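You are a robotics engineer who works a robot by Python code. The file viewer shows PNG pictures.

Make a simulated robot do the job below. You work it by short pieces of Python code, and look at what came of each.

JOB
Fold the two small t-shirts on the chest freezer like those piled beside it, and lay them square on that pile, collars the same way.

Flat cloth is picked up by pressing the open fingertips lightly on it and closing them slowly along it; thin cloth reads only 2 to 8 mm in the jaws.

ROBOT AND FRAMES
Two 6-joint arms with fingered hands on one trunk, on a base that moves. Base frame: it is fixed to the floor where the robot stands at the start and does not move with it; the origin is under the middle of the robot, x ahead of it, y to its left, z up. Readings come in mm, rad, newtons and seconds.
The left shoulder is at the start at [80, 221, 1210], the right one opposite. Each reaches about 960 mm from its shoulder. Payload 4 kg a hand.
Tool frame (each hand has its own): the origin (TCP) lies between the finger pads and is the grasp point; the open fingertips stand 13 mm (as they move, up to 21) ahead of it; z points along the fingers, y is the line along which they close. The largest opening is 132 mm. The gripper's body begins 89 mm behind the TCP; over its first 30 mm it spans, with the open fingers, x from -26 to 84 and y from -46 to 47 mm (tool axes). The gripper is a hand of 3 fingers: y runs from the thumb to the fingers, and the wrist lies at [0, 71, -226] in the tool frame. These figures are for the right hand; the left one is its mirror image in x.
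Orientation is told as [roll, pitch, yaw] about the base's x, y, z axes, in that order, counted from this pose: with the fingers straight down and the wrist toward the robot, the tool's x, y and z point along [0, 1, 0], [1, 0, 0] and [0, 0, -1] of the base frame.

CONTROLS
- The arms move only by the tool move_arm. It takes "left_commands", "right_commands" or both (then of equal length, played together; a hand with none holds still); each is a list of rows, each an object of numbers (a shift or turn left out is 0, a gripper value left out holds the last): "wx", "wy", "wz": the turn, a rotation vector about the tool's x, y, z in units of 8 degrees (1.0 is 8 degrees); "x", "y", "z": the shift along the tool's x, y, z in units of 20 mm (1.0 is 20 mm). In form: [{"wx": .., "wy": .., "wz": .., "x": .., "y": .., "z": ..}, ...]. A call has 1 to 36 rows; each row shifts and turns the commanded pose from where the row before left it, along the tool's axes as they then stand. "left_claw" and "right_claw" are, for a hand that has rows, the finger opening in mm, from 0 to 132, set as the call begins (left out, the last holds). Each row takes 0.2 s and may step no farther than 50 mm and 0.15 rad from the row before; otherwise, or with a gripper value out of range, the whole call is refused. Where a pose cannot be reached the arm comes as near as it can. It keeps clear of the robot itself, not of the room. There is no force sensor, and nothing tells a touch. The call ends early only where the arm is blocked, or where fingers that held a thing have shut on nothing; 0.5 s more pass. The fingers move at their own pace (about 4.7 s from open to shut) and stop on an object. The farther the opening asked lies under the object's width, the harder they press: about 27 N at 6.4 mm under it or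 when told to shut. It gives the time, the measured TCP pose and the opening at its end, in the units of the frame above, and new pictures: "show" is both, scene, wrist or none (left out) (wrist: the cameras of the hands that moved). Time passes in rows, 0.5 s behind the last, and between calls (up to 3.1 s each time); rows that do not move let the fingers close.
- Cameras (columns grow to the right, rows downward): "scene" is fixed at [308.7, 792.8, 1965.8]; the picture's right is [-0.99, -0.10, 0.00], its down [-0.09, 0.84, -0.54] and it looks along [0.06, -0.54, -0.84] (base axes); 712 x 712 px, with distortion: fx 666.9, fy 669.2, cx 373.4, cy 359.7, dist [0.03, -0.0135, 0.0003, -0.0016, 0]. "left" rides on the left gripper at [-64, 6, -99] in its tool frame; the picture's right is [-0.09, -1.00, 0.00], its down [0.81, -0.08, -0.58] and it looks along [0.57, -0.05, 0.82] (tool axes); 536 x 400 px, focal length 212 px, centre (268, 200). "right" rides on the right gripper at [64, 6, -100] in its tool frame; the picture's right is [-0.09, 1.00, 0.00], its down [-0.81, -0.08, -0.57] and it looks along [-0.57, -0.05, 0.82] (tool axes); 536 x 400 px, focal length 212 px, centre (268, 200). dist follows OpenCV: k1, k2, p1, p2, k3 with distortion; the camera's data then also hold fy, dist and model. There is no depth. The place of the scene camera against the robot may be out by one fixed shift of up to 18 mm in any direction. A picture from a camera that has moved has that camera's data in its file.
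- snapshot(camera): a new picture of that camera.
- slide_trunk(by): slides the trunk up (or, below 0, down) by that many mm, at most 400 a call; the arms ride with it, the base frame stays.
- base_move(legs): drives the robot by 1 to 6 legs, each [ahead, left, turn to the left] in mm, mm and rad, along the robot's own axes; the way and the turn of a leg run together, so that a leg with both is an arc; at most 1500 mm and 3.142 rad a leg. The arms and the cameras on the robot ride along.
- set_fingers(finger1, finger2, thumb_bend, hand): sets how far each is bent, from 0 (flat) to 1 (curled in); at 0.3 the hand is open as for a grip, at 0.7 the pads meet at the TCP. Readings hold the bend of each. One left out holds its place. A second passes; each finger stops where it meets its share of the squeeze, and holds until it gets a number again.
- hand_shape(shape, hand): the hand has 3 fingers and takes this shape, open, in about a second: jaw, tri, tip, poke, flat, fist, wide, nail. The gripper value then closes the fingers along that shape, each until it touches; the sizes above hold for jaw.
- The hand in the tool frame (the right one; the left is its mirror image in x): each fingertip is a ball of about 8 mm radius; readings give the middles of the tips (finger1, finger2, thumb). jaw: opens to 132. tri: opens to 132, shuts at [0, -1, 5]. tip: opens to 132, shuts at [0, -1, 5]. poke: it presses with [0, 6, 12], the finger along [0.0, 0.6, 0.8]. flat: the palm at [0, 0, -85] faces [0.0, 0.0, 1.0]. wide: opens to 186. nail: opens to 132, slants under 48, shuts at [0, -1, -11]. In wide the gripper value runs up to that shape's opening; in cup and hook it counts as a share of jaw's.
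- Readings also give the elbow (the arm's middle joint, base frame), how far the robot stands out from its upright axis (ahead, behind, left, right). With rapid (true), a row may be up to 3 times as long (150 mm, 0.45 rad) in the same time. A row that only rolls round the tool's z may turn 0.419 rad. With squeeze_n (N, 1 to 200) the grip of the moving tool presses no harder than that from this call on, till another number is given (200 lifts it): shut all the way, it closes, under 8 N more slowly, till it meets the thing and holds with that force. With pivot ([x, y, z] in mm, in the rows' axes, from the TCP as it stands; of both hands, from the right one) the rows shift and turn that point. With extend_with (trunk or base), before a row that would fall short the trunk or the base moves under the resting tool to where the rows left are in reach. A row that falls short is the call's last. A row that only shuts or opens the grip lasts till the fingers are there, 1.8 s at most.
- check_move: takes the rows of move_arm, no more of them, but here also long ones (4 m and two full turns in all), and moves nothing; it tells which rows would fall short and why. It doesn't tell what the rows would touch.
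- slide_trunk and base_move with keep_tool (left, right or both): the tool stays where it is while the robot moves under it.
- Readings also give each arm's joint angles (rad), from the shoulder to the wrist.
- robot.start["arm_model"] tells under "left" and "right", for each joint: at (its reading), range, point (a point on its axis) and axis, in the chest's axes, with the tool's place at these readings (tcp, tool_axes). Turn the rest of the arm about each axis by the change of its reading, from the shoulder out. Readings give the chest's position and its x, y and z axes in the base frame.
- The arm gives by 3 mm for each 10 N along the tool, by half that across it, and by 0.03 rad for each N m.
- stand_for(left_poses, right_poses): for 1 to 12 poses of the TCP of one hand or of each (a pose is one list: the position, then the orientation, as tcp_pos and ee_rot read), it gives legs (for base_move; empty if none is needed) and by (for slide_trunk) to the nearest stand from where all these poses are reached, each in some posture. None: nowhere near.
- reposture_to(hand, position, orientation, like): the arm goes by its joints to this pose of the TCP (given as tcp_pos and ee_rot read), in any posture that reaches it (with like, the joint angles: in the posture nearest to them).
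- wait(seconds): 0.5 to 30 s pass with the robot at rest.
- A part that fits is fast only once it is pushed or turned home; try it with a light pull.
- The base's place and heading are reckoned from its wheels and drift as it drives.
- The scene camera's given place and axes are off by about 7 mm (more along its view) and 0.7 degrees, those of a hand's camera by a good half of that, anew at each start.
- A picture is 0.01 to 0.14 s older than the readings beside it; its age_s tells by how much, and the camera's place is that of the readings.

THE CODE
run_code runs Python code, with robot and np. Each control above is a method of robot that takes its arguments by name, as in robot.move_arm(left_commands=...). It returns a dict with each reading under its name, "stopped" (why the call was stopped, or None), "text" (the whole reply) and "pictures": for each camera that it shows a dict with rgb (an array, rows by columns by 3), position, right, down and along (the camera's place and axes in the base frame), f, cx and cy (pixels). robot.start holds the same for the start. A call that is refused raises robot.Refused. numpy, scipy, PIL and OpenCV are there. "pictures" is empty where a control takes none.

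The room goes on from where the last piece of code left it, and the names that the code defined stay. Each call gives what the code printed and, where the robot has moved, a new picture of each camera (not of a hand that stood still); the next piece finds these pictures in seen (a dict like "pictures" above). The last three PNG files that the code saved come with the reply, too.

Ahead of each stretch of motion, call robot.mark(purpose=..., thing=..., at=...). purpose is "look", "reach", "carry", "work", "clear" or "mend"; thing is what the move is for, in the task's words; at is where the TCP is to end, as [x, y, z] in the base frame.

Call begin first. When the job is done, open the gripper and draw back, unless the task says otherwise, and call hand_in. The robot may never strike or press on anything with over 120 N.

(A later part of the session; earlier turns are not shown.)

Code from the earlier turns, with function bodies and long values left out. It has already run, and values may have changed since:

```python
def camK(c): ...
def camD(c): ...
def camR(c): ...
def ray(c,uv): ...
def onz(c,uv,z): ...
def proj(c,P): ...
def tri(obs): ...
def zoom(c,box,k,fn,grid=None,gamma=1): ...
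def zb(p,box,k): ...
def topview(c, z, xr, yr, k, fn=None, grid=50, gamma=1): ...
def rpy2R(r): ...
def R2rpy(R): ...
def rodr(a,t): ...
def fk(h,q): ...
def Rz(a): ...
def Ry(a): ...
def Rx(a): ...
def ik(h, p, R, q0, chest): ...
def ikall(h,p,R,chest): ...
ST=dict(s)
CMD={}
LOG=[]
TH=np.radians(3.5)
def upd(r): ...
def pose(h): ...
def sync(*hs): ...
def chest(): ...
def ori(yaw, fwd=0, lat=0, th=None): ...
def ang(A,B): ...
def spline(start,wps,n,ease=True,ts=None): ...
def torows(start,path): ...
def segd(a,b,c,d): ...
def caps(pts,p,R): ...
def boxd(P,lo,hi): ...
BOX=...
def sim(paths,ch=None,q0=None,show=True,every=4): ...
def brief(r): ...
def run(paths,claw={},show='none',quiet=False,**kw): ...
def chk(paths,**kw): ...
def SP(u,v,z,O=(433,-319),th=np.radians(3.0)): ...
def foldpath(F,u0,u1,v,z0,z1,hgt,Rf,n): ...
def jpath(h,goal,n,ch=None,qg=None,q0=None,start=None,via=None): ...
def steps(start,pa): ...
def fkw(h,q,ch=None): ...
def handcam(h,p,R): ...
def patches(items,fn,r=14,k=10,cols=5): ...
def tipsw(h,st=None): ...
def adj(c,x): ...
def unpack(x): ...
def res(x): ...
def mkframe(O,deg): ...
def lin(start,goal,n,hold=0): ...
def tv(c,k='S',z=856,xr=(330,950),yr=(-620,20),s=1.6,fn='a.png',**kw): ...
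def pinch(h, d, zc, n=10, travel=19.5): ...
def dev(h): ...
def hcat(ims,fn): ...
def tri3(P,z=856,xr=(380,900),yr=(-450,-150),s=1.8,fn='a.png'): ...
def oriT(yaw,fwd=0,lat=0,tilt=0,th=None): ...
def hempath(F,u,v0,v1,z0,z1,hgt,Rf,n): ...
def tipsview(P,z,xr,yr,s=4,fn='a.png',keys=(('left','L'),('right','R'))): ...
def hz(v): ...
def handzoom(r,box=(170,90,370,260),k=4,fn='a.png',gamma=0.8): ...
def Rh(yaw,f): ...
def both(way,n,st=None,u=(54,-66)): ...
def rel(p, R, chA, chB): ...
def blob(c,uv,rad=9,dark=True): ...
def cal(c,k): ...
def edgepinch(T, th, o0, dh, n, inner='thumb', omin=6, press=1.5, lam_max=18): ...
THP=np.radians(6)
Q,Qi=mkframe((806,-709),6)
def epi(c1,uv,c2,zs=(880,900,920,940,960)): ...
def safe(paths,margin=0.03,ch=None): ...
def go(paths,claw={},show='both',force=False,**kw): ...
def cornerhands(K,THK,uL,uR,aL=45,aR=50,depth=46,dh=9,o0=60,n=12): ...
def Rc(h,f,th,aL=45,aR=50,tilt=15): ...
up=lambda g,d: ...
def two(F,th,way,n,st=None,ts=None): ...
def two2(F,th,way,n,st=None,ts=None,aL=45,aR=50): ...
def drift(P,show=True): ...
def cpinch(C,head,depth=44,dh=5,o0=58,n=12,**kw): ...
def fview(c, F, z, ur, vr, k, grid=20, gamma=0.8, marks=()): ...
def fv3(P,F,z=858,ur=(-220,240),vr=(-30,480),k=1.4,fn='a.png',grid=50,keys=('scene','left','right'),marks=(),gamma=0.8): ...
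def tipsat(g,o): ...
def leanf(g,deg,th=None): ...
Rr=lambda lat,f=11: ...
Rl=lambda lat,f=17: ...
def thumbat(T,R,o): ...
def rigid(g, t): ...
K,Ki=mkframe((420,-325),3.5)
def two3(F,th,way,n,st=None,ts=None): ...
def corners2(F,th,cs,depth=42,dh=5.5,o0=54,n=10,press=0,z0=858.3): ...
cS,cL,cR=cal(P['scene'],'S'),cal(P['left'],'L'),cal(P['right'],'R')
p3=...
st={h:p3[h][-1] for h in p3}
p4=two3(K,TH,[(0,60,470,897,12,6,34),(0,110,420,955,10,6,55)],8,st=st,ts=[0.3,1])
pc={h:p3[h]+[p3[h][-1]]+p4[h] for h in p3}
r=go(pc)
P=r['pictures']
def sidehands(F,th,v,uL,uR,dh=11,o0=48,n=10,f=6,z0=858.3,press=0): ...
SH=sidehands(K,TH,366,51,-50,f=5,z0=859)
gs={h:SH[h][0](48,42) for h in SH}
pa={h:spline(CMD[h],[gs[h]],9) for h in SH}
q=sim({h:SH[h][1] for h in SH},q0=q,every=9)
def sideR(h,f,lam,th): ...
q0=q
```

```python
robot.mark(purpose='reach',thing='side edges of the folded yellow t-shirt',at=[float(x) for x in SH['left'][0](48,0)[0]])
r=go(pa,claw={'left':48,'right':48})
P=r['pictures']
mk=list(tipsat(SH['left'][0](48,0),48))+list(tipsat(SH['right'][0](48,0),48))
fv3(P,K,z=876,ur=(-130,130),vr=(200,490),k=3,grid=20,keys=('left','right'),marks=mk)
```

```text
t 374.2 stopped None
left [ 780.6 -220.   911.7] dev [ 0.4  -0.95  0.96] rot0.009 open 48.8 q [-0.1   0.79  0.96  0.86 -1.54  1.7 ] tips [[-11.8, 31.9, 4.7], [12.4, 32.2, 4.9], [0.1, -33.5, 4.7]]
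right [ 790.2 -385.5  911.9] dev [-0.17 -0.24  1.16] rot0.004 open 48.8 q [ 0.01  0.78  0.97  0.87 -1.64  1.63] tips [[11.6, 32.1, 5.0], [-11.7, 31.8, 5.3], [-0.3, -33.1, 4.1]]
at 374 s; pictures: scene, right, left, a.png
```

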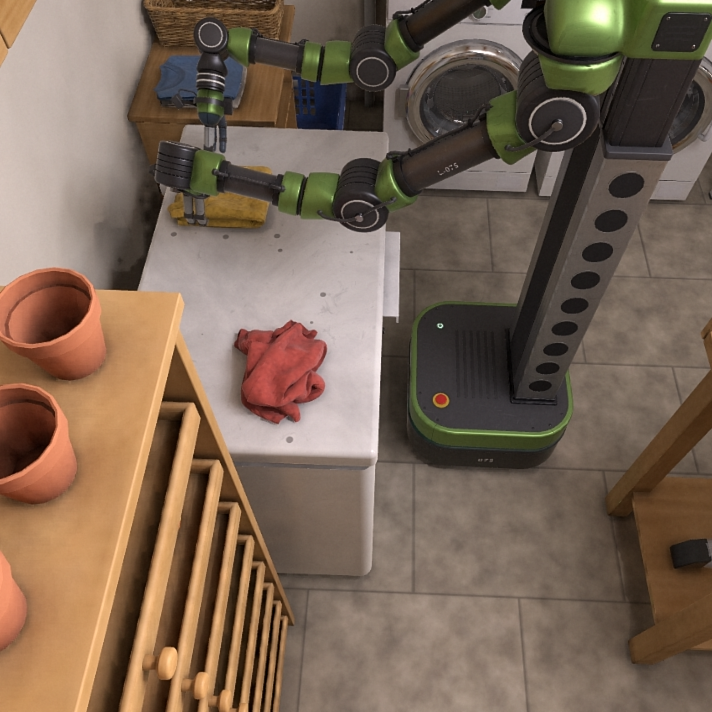

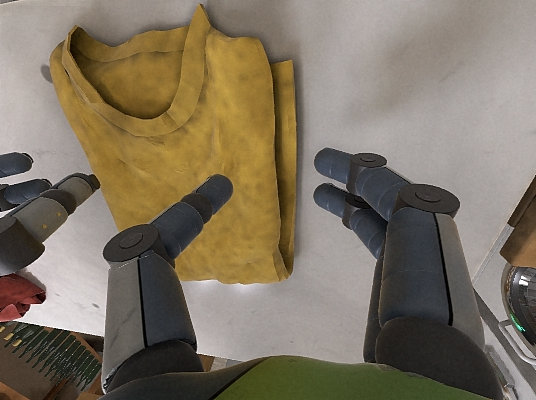

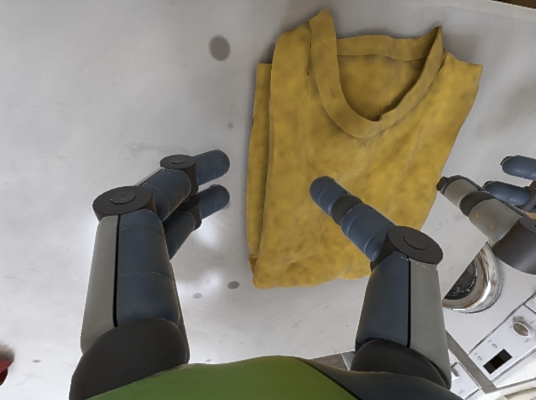

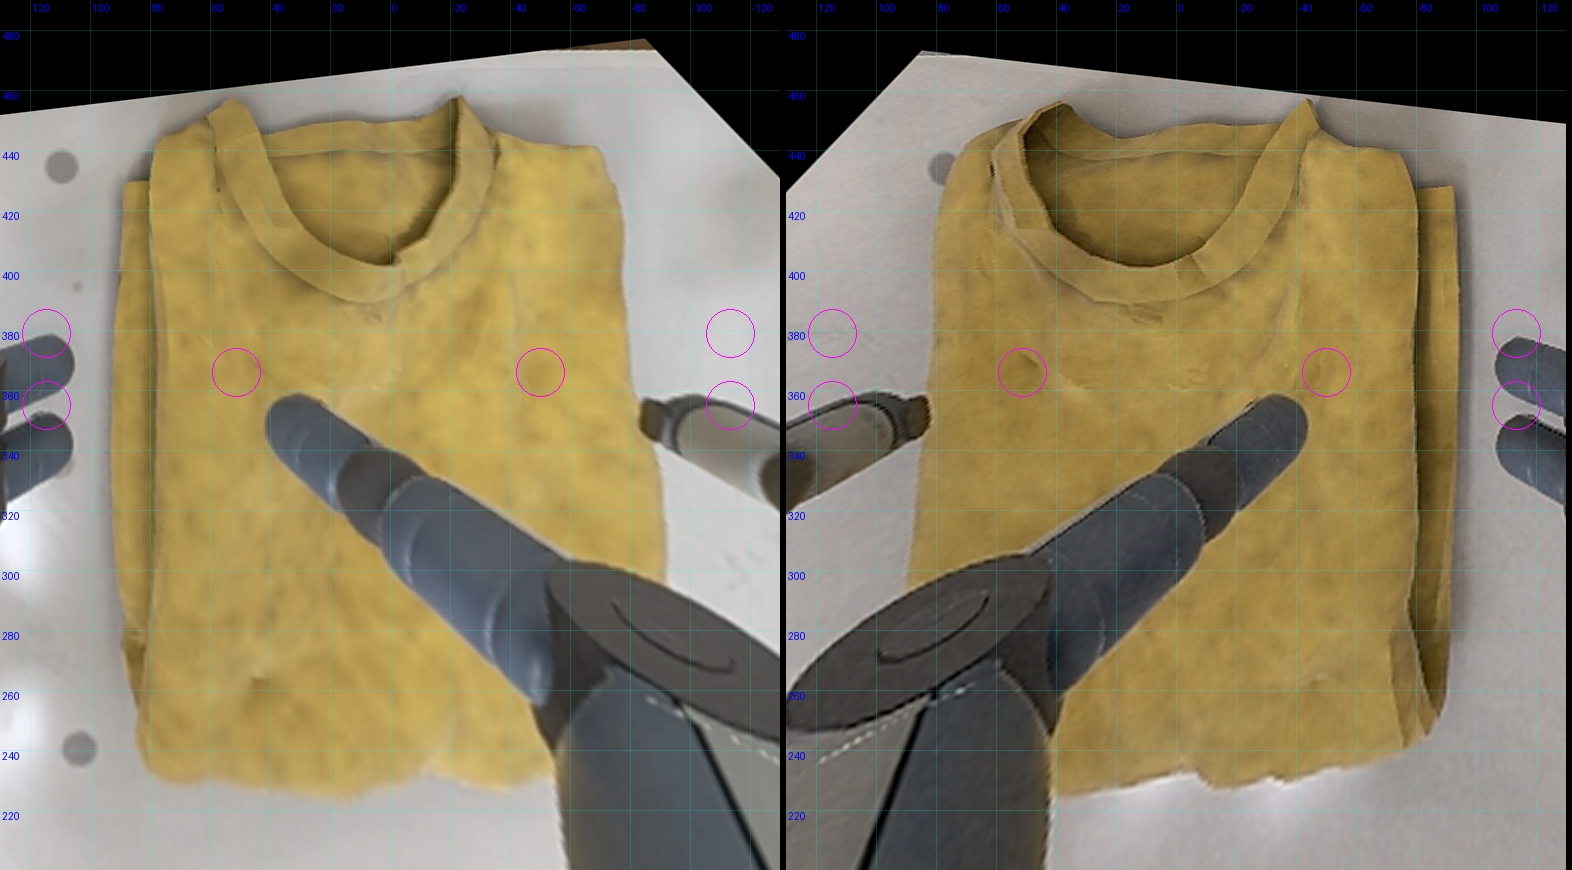

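```python
SH=sidehands(K,TH,363,50,-51,f=5,z0=858.8)
pa={h:spline(CMD[h],[SH[h][0](48,0.5)],6) for h in SH}
r=go(pa,show='none')
r=go({h:SH[h][1]+[SH[h][1][-1]] for h in SH},claw={'left':0,'right':0},show='none')
def two4(F,th,way,n,st=None,ts=None):
    return {h:spline((st or CMD)[h],[(F(u0+s_*w,v,z),sideR(h,f,lam,th)) for u0,w,v,z,f,lam in way],n,ts=ts) for h,s_ in(('left',1),('right',-1))}
pf=two4(K,TH,[(-0.5,65,363,895,6,15)],4)
robot.mark(purpose='carry',thing='folded yellow t-shirt, onto the pile',at=[926,-634,903])
r=go(pf)
handzoom(r,(100,0,440,360),2.6,'b.png',gamma=0.75)
zoom(r['pictures']['scene'],(140,110,320,250),6,'a.png',grid=20,gamma=0.75)
```

```text
t 375.7 stopped None
left [ 778.  -221.4  870.6] dev [ 0.73 -1.17  1.56] rot0.009 open 48.8 q [-0.1   0.78  0.86  0.87 -1.47  1.62] tips [[-11.8, 31.9, 4.7], [12.4, 32.2, 4.9], [0.1, -33.5, 4.7]]
right [ 786.8 -386.6  871.2] dev [-0.64 -0.16  2.16] rot0.002 open 48.8 q [ 0.01  0.77  0.88  0.87 -1.57  1.55] tips [[11.6, 32.1, 5.0], [-11.7, 31.8, 5.3], [-0.3, -33.1, 4.1]]
t 378.5 stopped None
left [ 778.9 -239.9  871. ] dev [ 0.47 -0.63  1.13] rot0.008 open 0.0 q [-0.09  0.78  0.8   1.01 -1.45  1.54] tips [[-11.4, 4.8, 6.6], [12.0, 7.1, 6.0], [0.0, -16.9, 6.3]]
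right [ 786.  -368.   871.8] dev [-0.27 -0.59  1.93] rot0.004 open 0.0 q [ 0.02  0.78  0.81  1.01 -1.55  1.49] tips [[11.6, 4.6, 7.2], [-13.0, 6.3, 7.4], [-0.6, -16.2, 6.4]]
t 380.1 stopped None
left [ 778.6 -239.1  895.3] dev [ 0.21 -0.64  0.3 ] rot0.003 open 0.0 q [-0.1   0.76  0.93  0.95 -1.49  1.64] tips [[-11.7, 3.7, 6.8], [12.0, 5.8, 6.1], [0.1, -15.3, 4.9]]
right [ 785.8 -368.6  896.1] dev [-0.52 -0.38  1.1 ] rot0.004 open 0.0 q [ 0.01  0.75  0.95  0.96 -1.59  1.57] tips [[11.9, 2.7, 6.7], [-11.9, 4.2, 6.0], [0.0, -13.2, 5.3]]
at 380 s; pictures: scene, right, left, b.png, a.png
```

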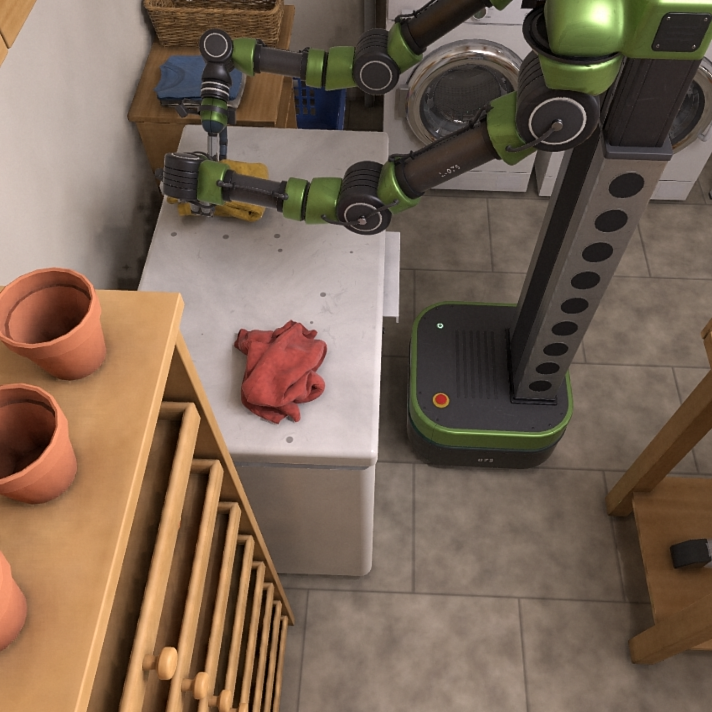

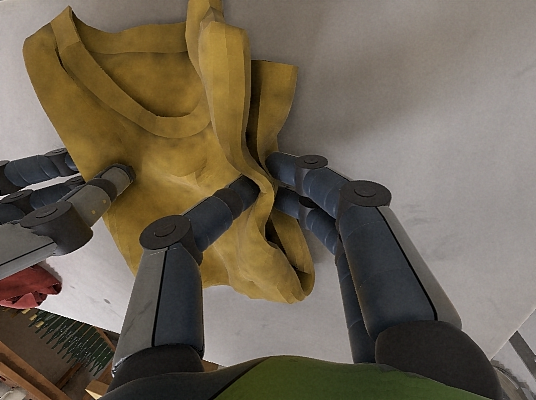

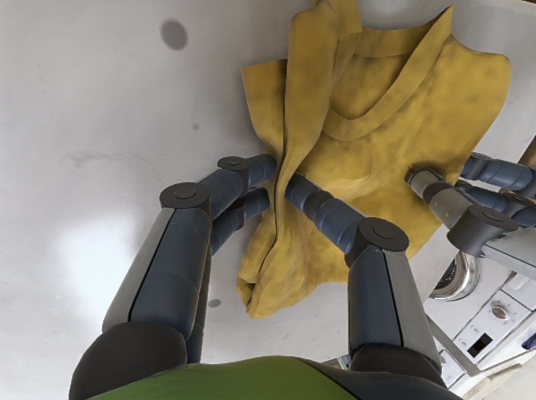

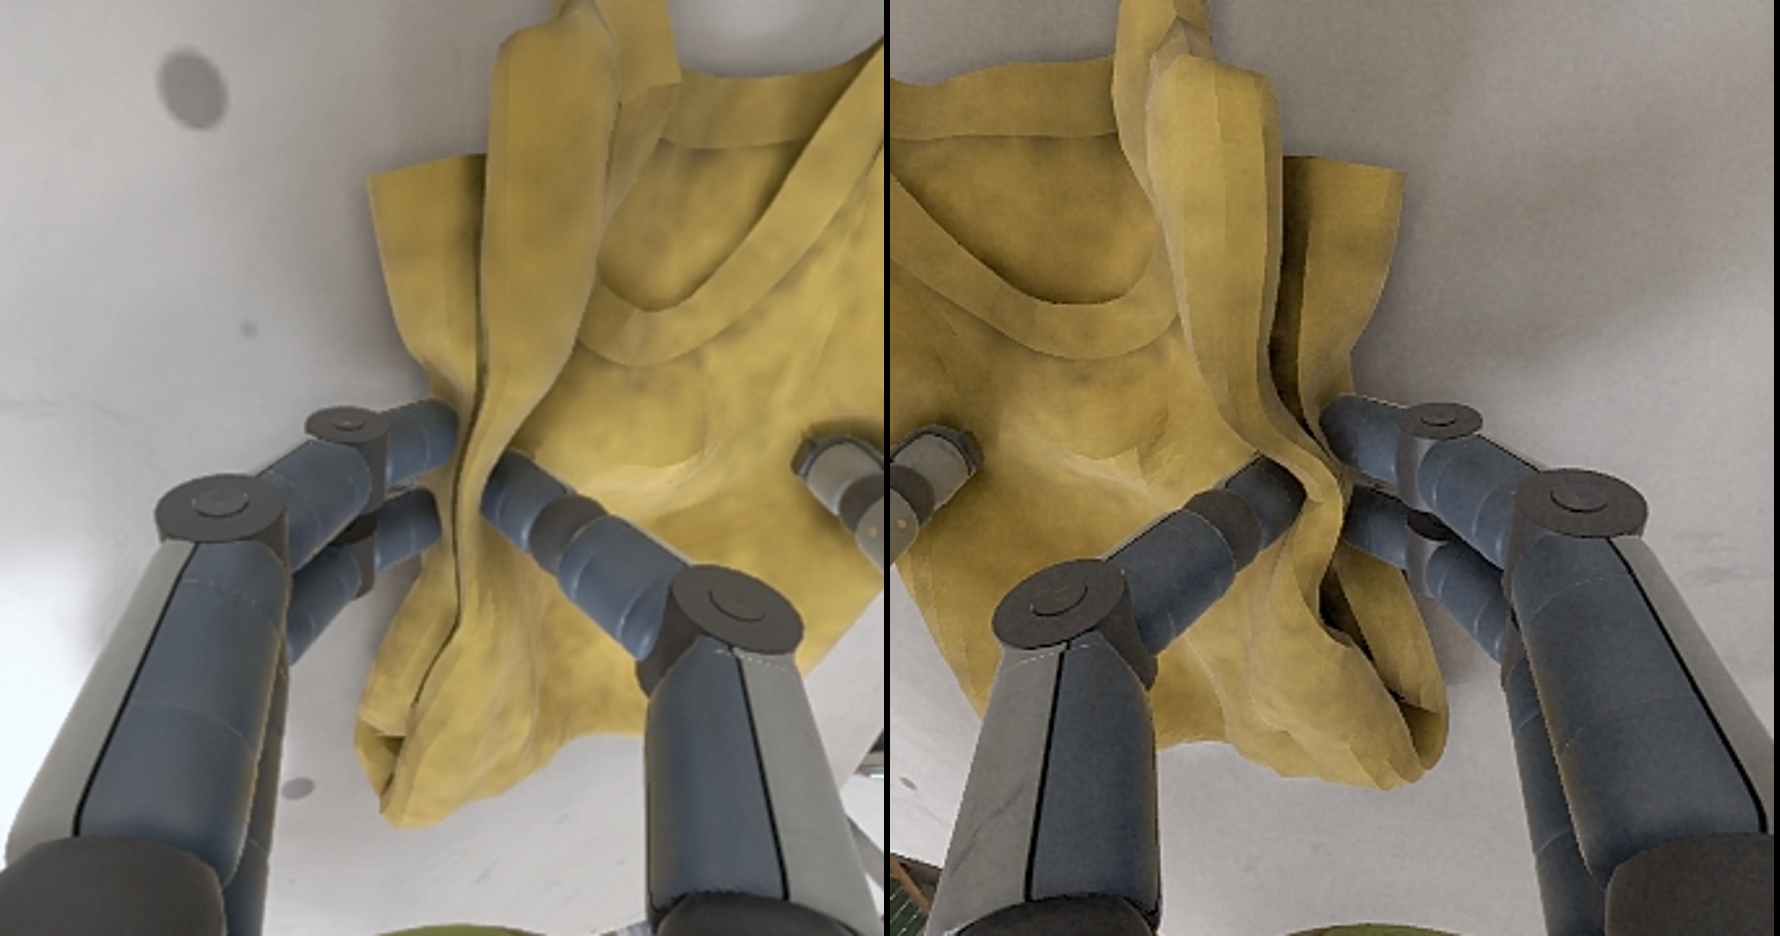

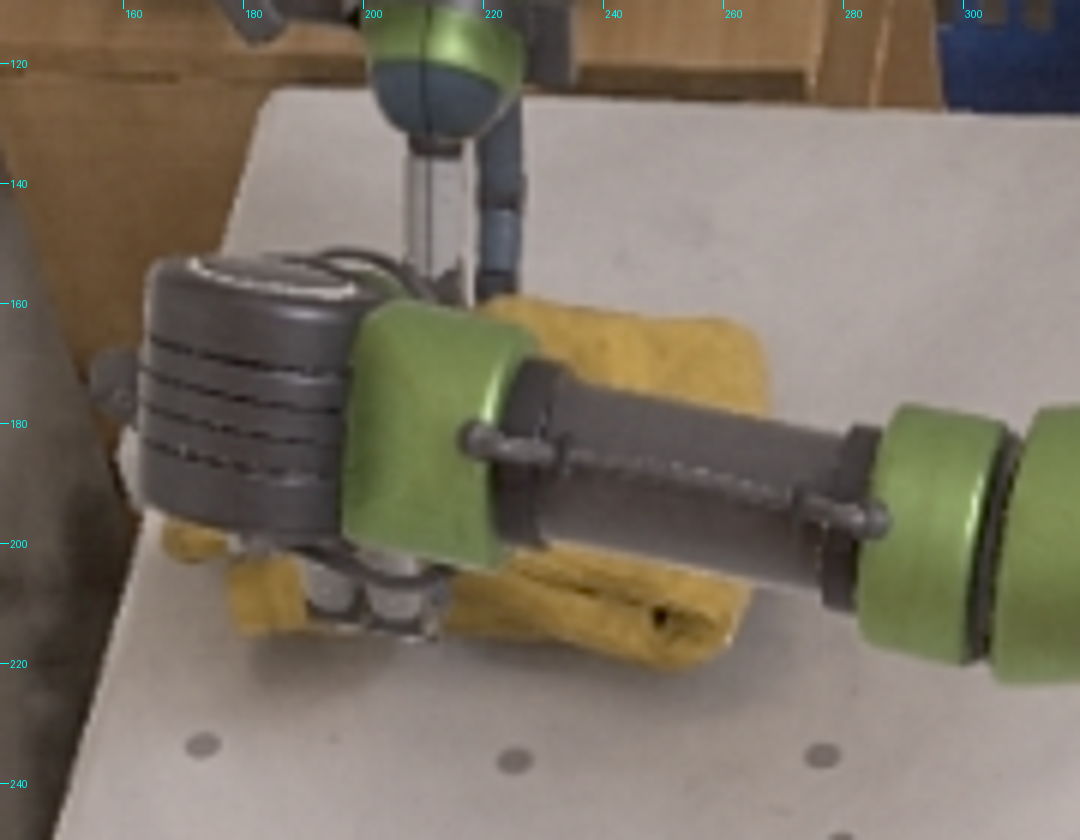

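```python
pf=two4(K,TH,[(-0.5,66,363,985,6,12)],7)
r=go(pf)
handzoom(r,(60,0,480,360),2.1,'b.png',gamma=0.75)
zoom(r['pictures']['scene'],(130,70,320,250),5.5,'a.png',grid=20,gamma=0.75)
```

```text
t 385.3 stopped None
left [ 777.9 -238.1  985.3] dev [-0.42 -0.64  0.3 ] rot0.009 open 0.0 q [-0.12  0.81  1.12  0.9  -1.64  1.84] tips [[-11.7, 3.7, 6.8], [12.0, 5.8, 6.1], [0.1, -15.3, 4.9]]
right [ 785.2 -369.9  986.4] dev [-1.18 -0.68  1.4 ] rot0.002 open 0.0 q [-0.01  0.8   1.15  0.93 -1.74  1.78] tips [[11.8, 3.9, 5.3], [-11.9, 4.2, 6.0], [0.0, -13.2, 5.3]]
at 385 s; pictures: scene, right, left, b.png, a.png
```

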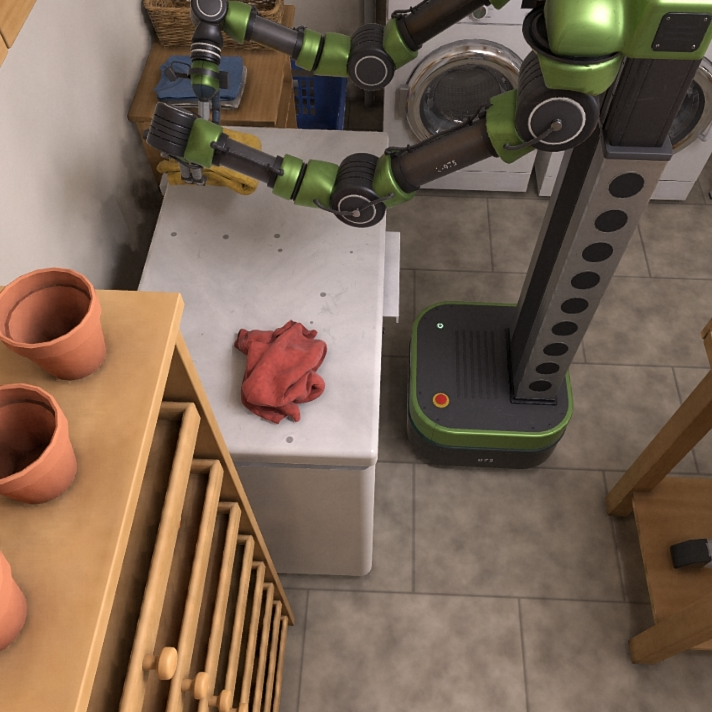

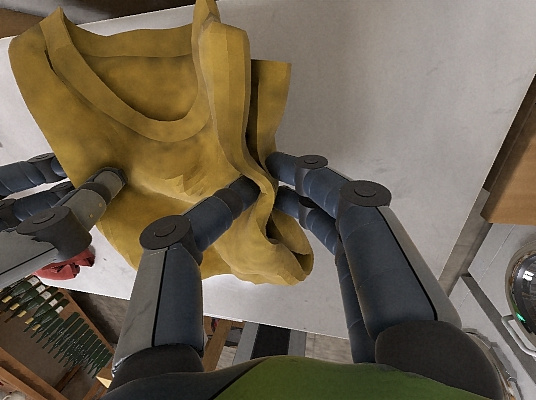

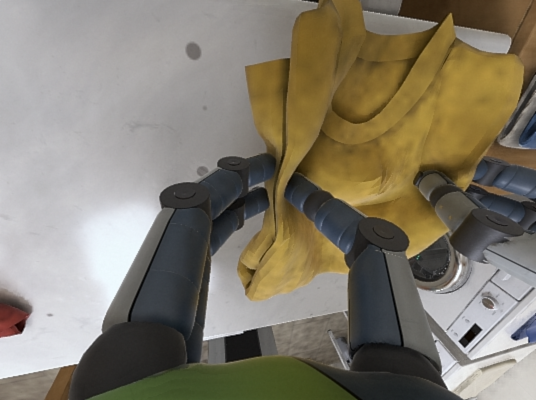

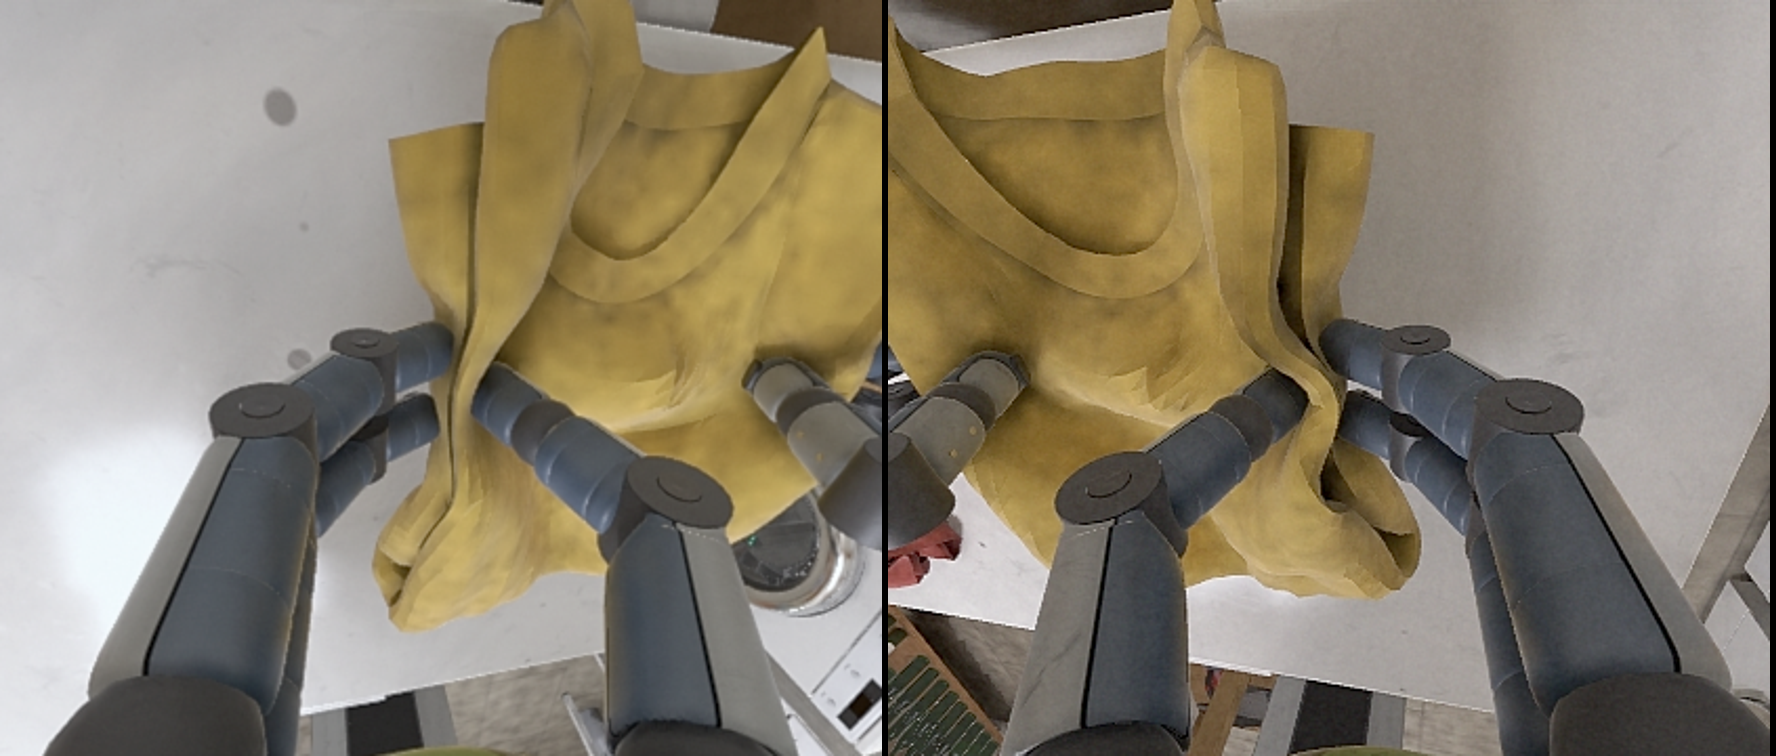

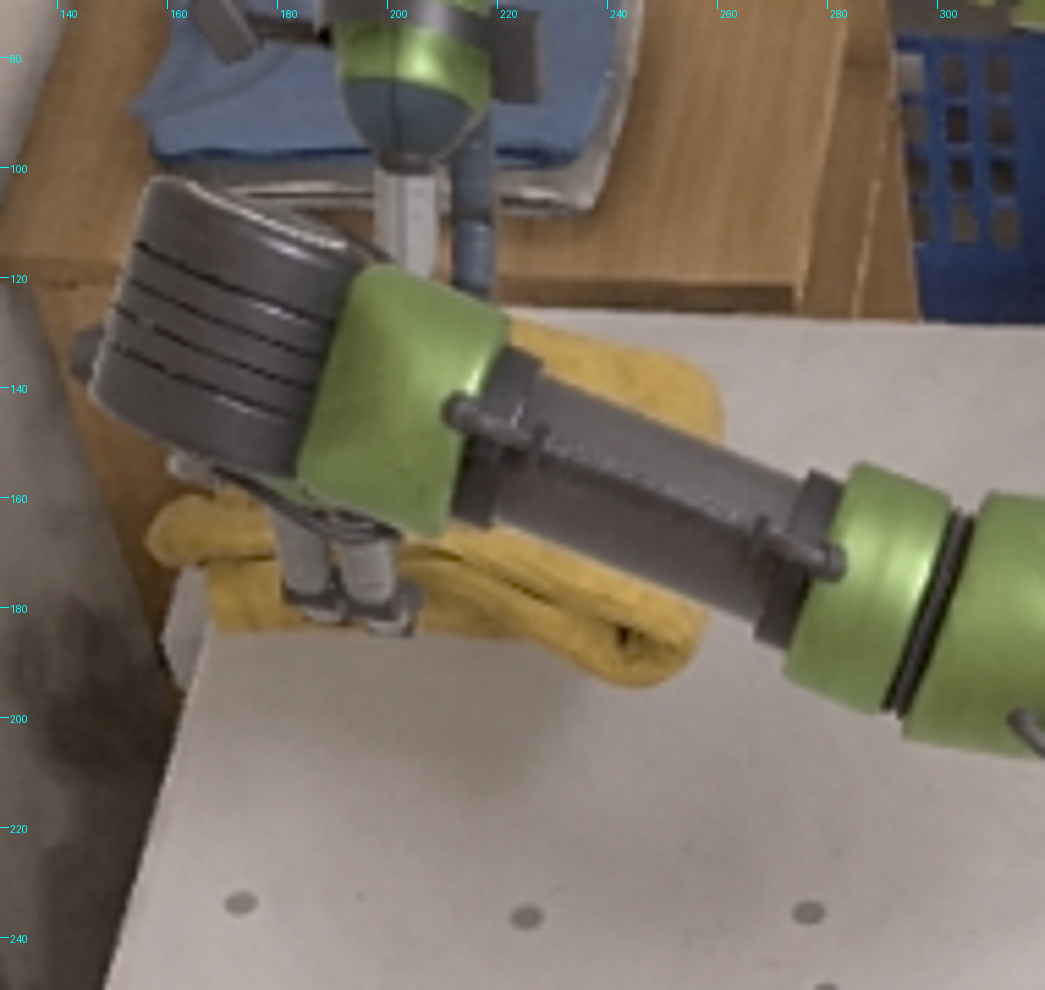

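```python
chA=chest();stA={h:CMD[h] for h in CMD}
r=upd(robot.base_move(legs=[[38,-435,0.03]]));print(r['stopped'],ST['robot x, y, heading']);sync()
P={k:robot.snapshot(camera=k)['pictures'][k] for k in('scene','left','right')}
print({h:(Qi(CMD[h][0]),CMD[h][0][2]) for h in CMD})
fv3(P,Q,z=880,ur=(-180,180),vr=(-120,280),k=2,grid=20,keys=('left','right'))
```

```text
None [114.7, -733.0, 0.088]
{'left': (array([64.04, 44.14]), np.float64(985.3)), 'right': (array([-68.14,  40.8 ]), np.float64(986.2))}
at 388 s; pictures: scene, right, left, a.png
```

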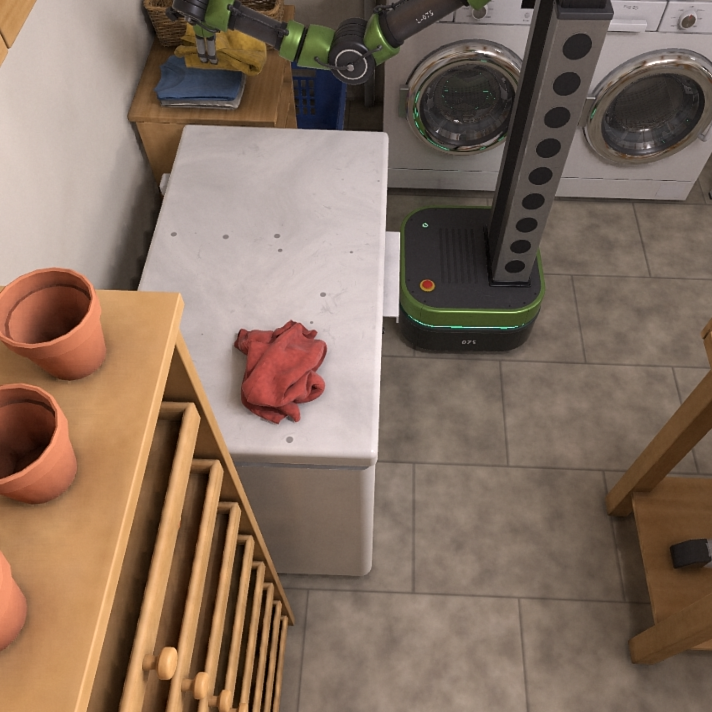

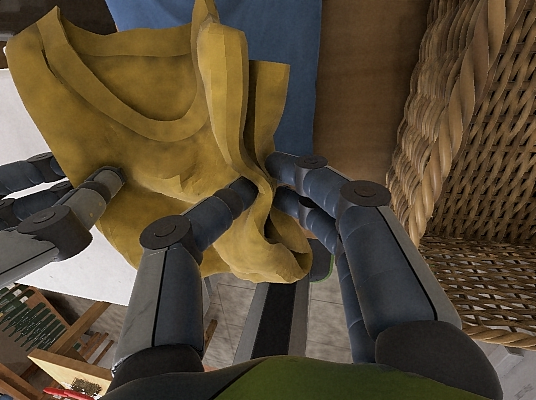

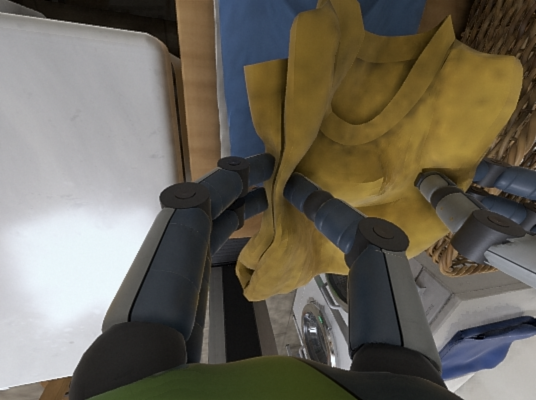

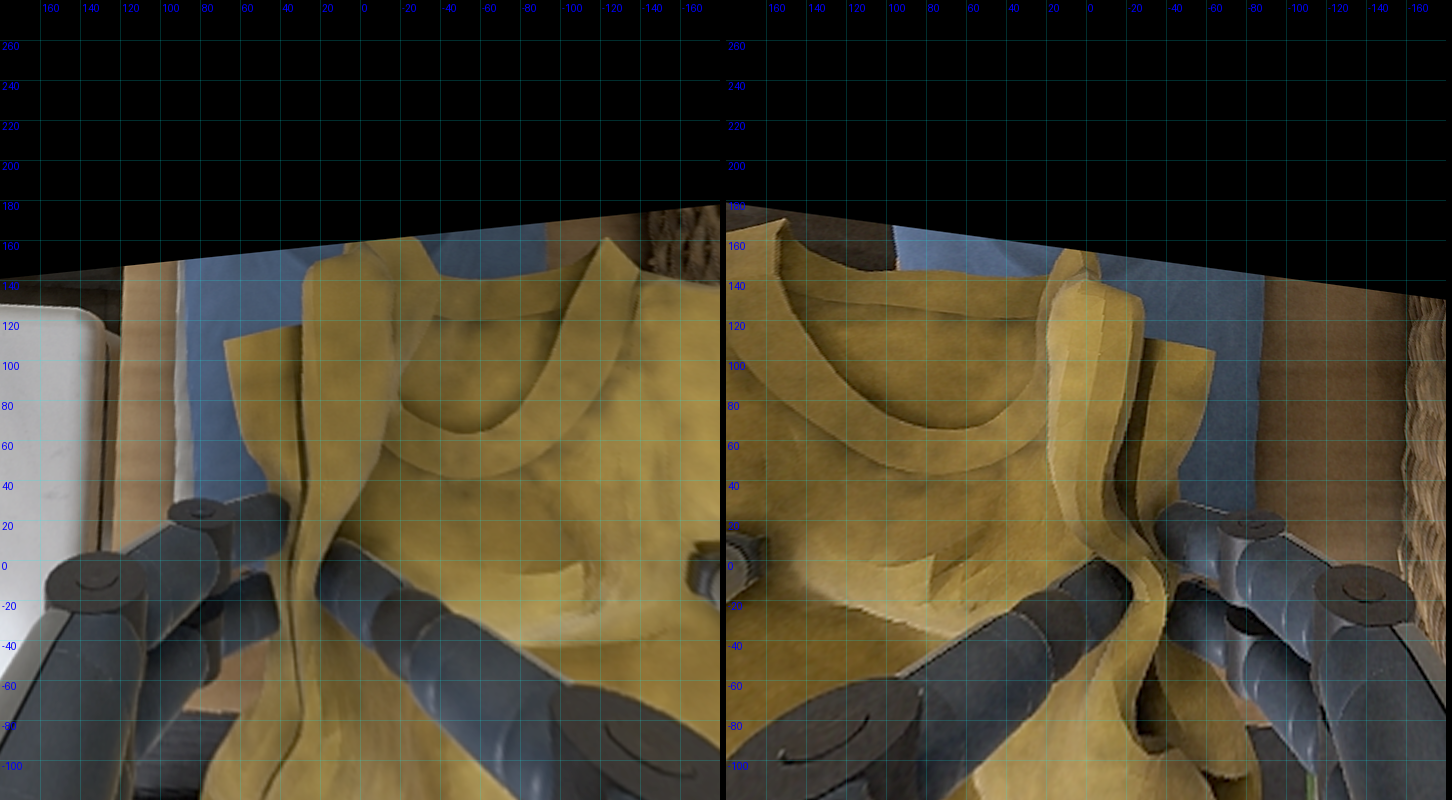

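```python
pf=two4(Q,THP,[(0,66,122,984,14,10)],7)
sim(pf,every=6);chk(pf)
r=go(pf)
P=r['pictures']
fv3(P,Q,z=880,ur=(-180,180),vr=(-60,280),k=2,grid=20,keys=('left','right'))
zoom(P['scene'],(110,0,310,130),5.5,'b.png',grid=20,gamma=0.75)
```

```text
0 | l [ 851 -640  985] q[-0.12  0.82  1.08  0.88 -1.62  1.81] e0 dq0.05 table164 | r [ 861 -771  986] q[-0.01  0.81  1.1   0.92 -1.71  1.76] e0 dq0.05 basket81  self73 
 6 | l [ 920 -631  984] q[-0.12  1.    0.73  0.85 -1.42  1.59] e0 dq0.05 wall158 | r [ 934 -762  984] q[-0.02  1.01  0.72  0.87 -1.51  1.5 ] e0 dq0.05 basket82  self69 
every row is in reach
left fingertips at the last pose, as now bent (base frame): [[933.0, -624.0, 980.0], [909.0, -625.0, 974.0], [922.0, -644.0, 982.0]]
right fingertips at the last pose, as now bent (base frame): [[947.0, -761.0, 981.0], [924.0, -765.0, 975.0], [933.0, -746.0, 982.0]]
t 391.5 stopped None
left [ 919.7 -628.1  984.1] dev [-0.73  2.51  0.1 ] rot0.003 open 0.0 q [-0.12  0.99  0.78  0.84 -1.44  1.61] tips [[-11.7, 3.7, 6.8], [12.0, 5.8, 6.1], [0.1, -15.3, 4.9]]
right [ 933.6 -759.8  983.8] dev [-0.63  2.09 -0.2 ] rot0.003 open 0.0 q [-0.02  1.    0.75  0.87 -1.52  1.51] tips [[11.9, 2.9, 5.2], [-11.9, 4.2, 6.0], [0.0, -13.2, 5.3]]
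at 392 s; pictures: scene, right, left, a.png, b.png
```

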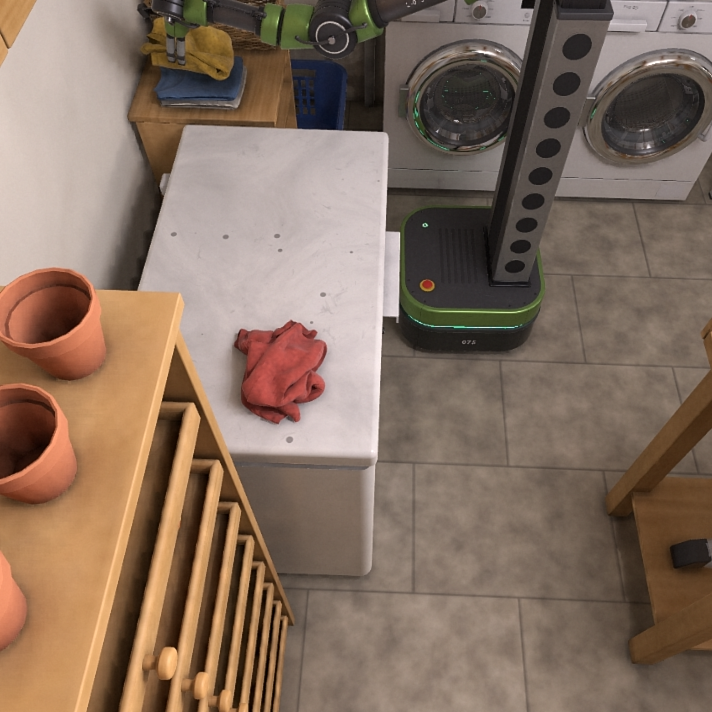

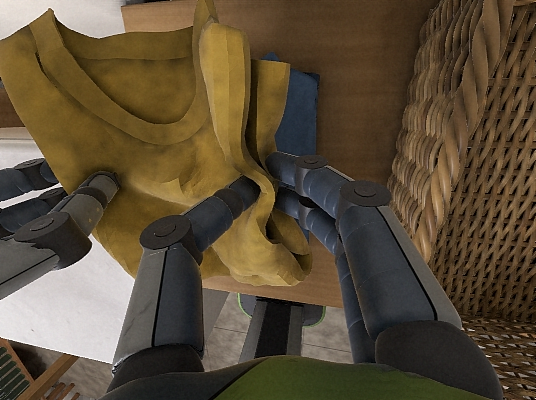

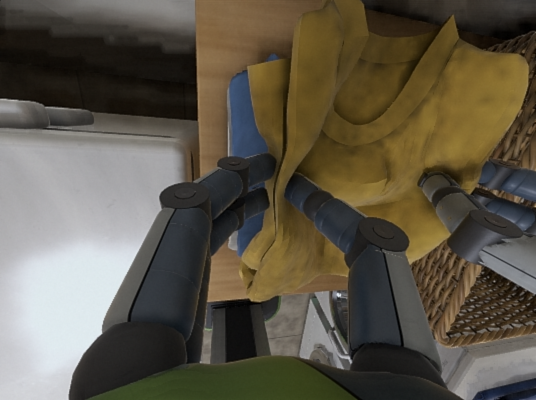

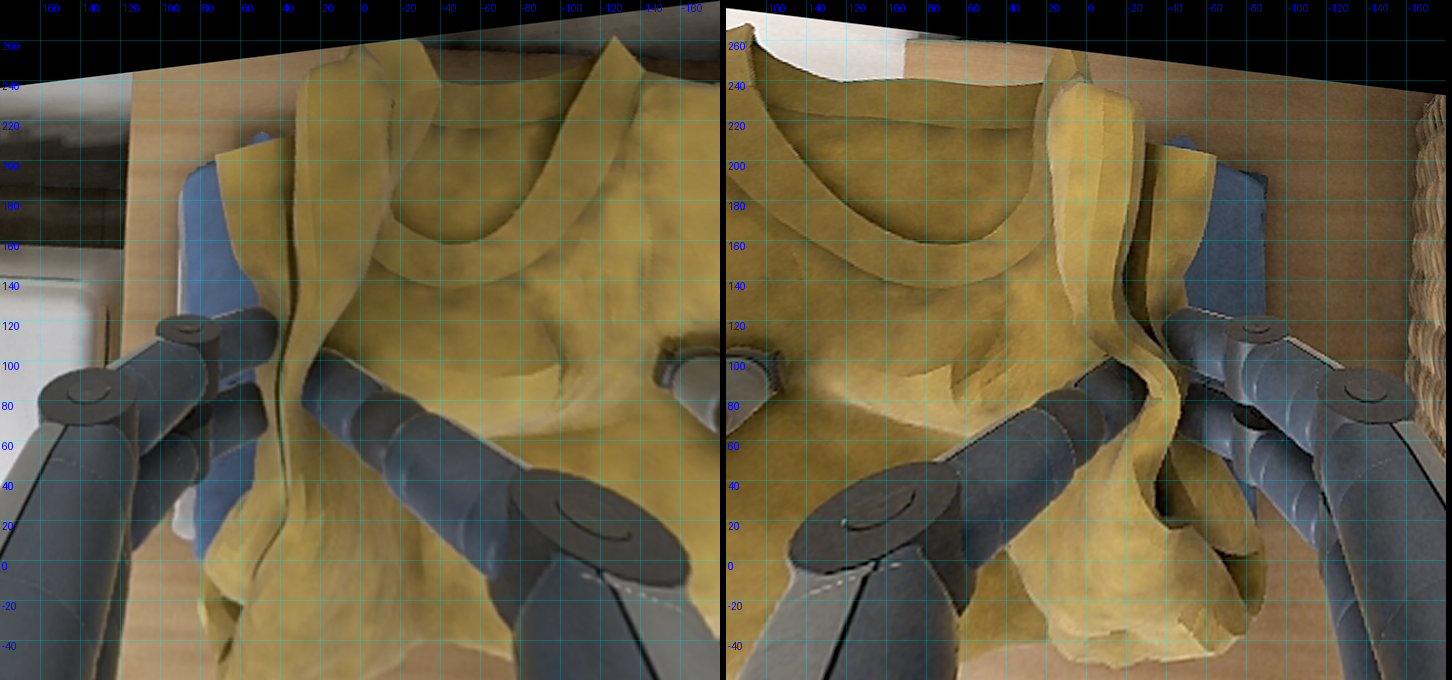

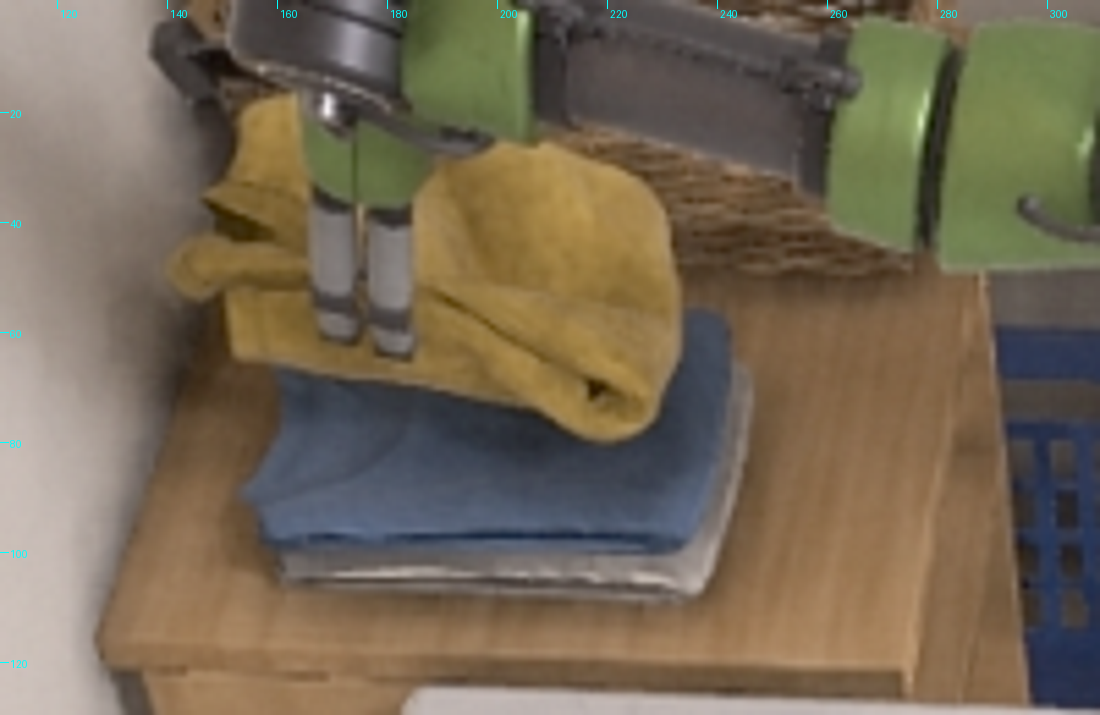

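```python
pf=two4(Q,THP,[(-3,66,122,982,14,10)],1)
r=go(pf,show='none',quiet=True)
cm={h:CMD[h] for h in CMD}
r=upd(robot.slide_trunk(by=-66));print(r['stopped'],chest());sync()
print({h:(Qi(CMD[h][0]),CMD[h][0][2]) for h in CMD})
P={k:robot.snapshot(camera=k)['pictures'][k] for k in('scene','left','right')}
fv3(P,Q,z=882,ur=(-180,180),vr=(-60,280),k=2,grid=20,keys=('left','right'))
zoom(P['scene'],(110,0,310,130),5.5,'b.png',grid=20,gamma=0.75)
```

```text
None (121.2, -730.7, 1273.0, 0.088)
{'left': (array([ 65.2 , 122.08]), np.float64(916.9)), 'right': (array([-67.55, 122.31]), np.float64(917.4))}
at 394 s; pictures: scene, right, left, a.png, b.png
```

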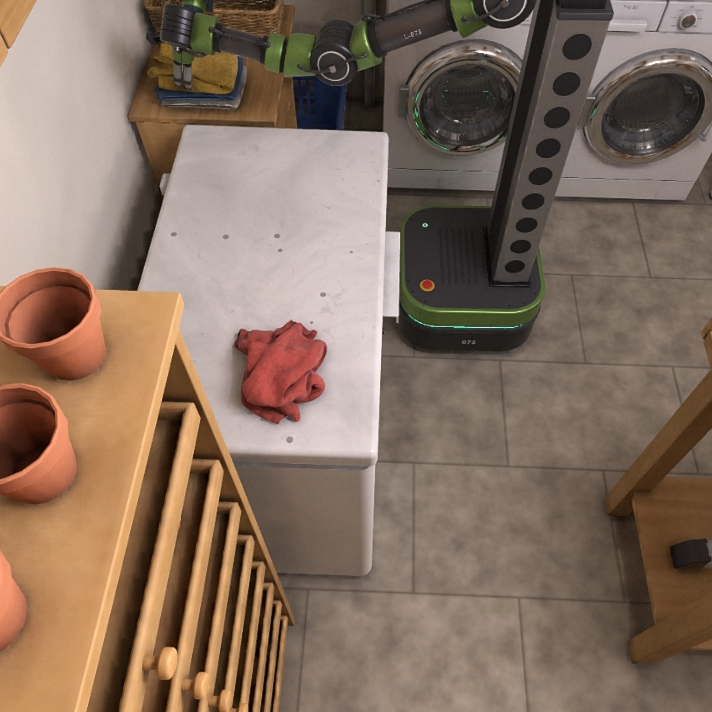

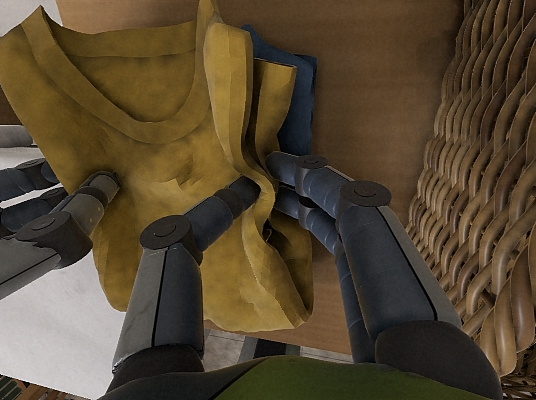

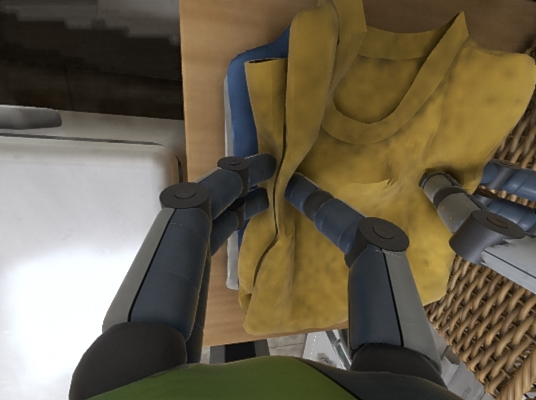

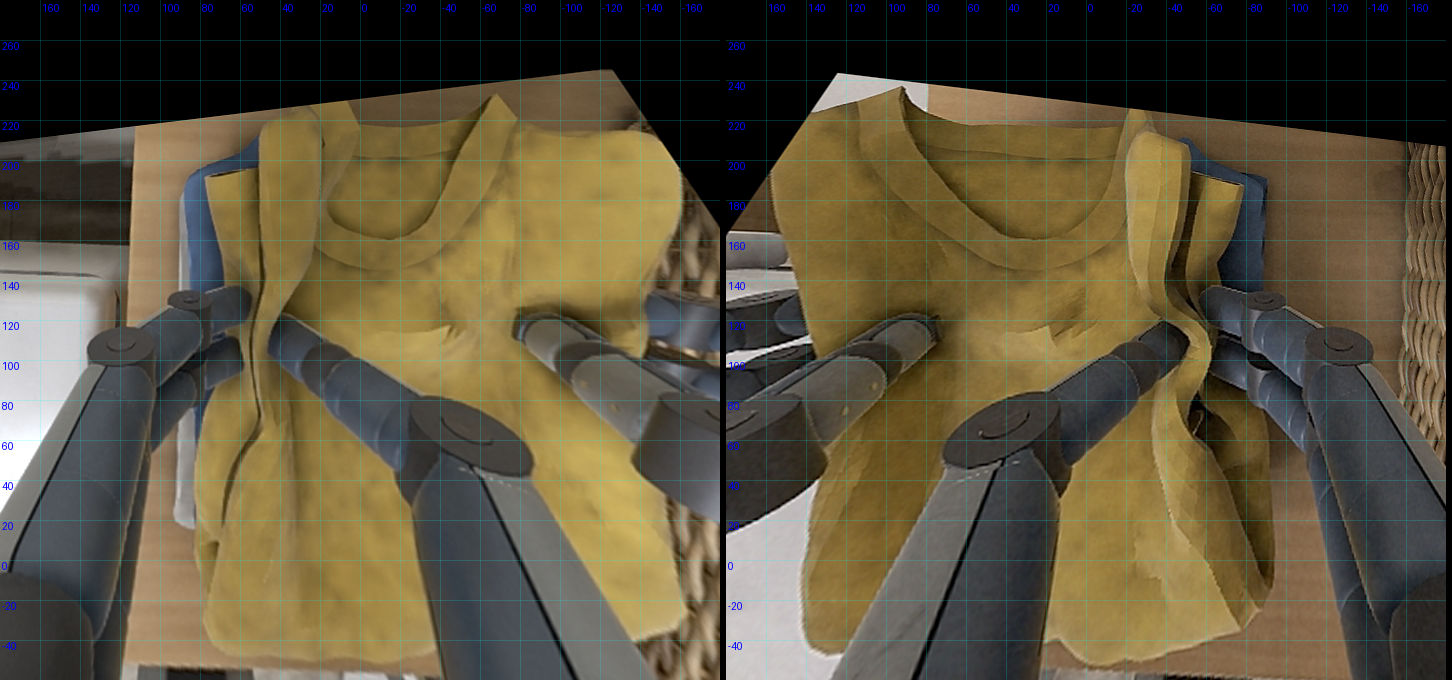

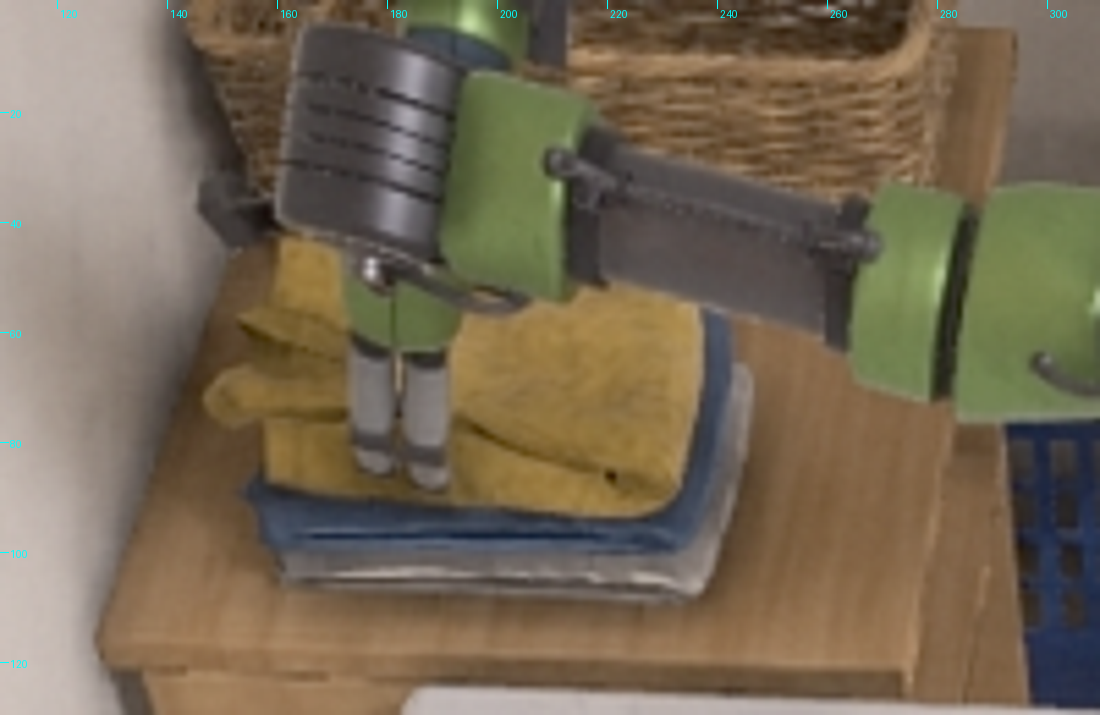

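```python
pics=[l['pictures']['right'] for l in LOG if 'pictures' in l and 'right' in l['pictures']]
print([(Qi(p['position']).round(),round(p['position'][2])) for p in pics[-3:]])
cs=[cal(p,'R') for p in pics[-2:]]+[cal(P['right'],'R')]
for c in cs: print(Qi(c['position']),c['position'][2])
hcat([fview(c,Q,965,(-260,-100),(-40,240),3,20) for c in cs],'a.png')
```

```text
[(array([307.,  67.]), 998), (array([310.,  67.]), 1089), (array([-87., 160.]), 1094)]
[312.77  67.14] 1092.8438199598072
[-84.76 159.08] 1097.5826984843259
[-88.42 159.49] 1031.282405088269
at 394 s; pictures: a.png
```

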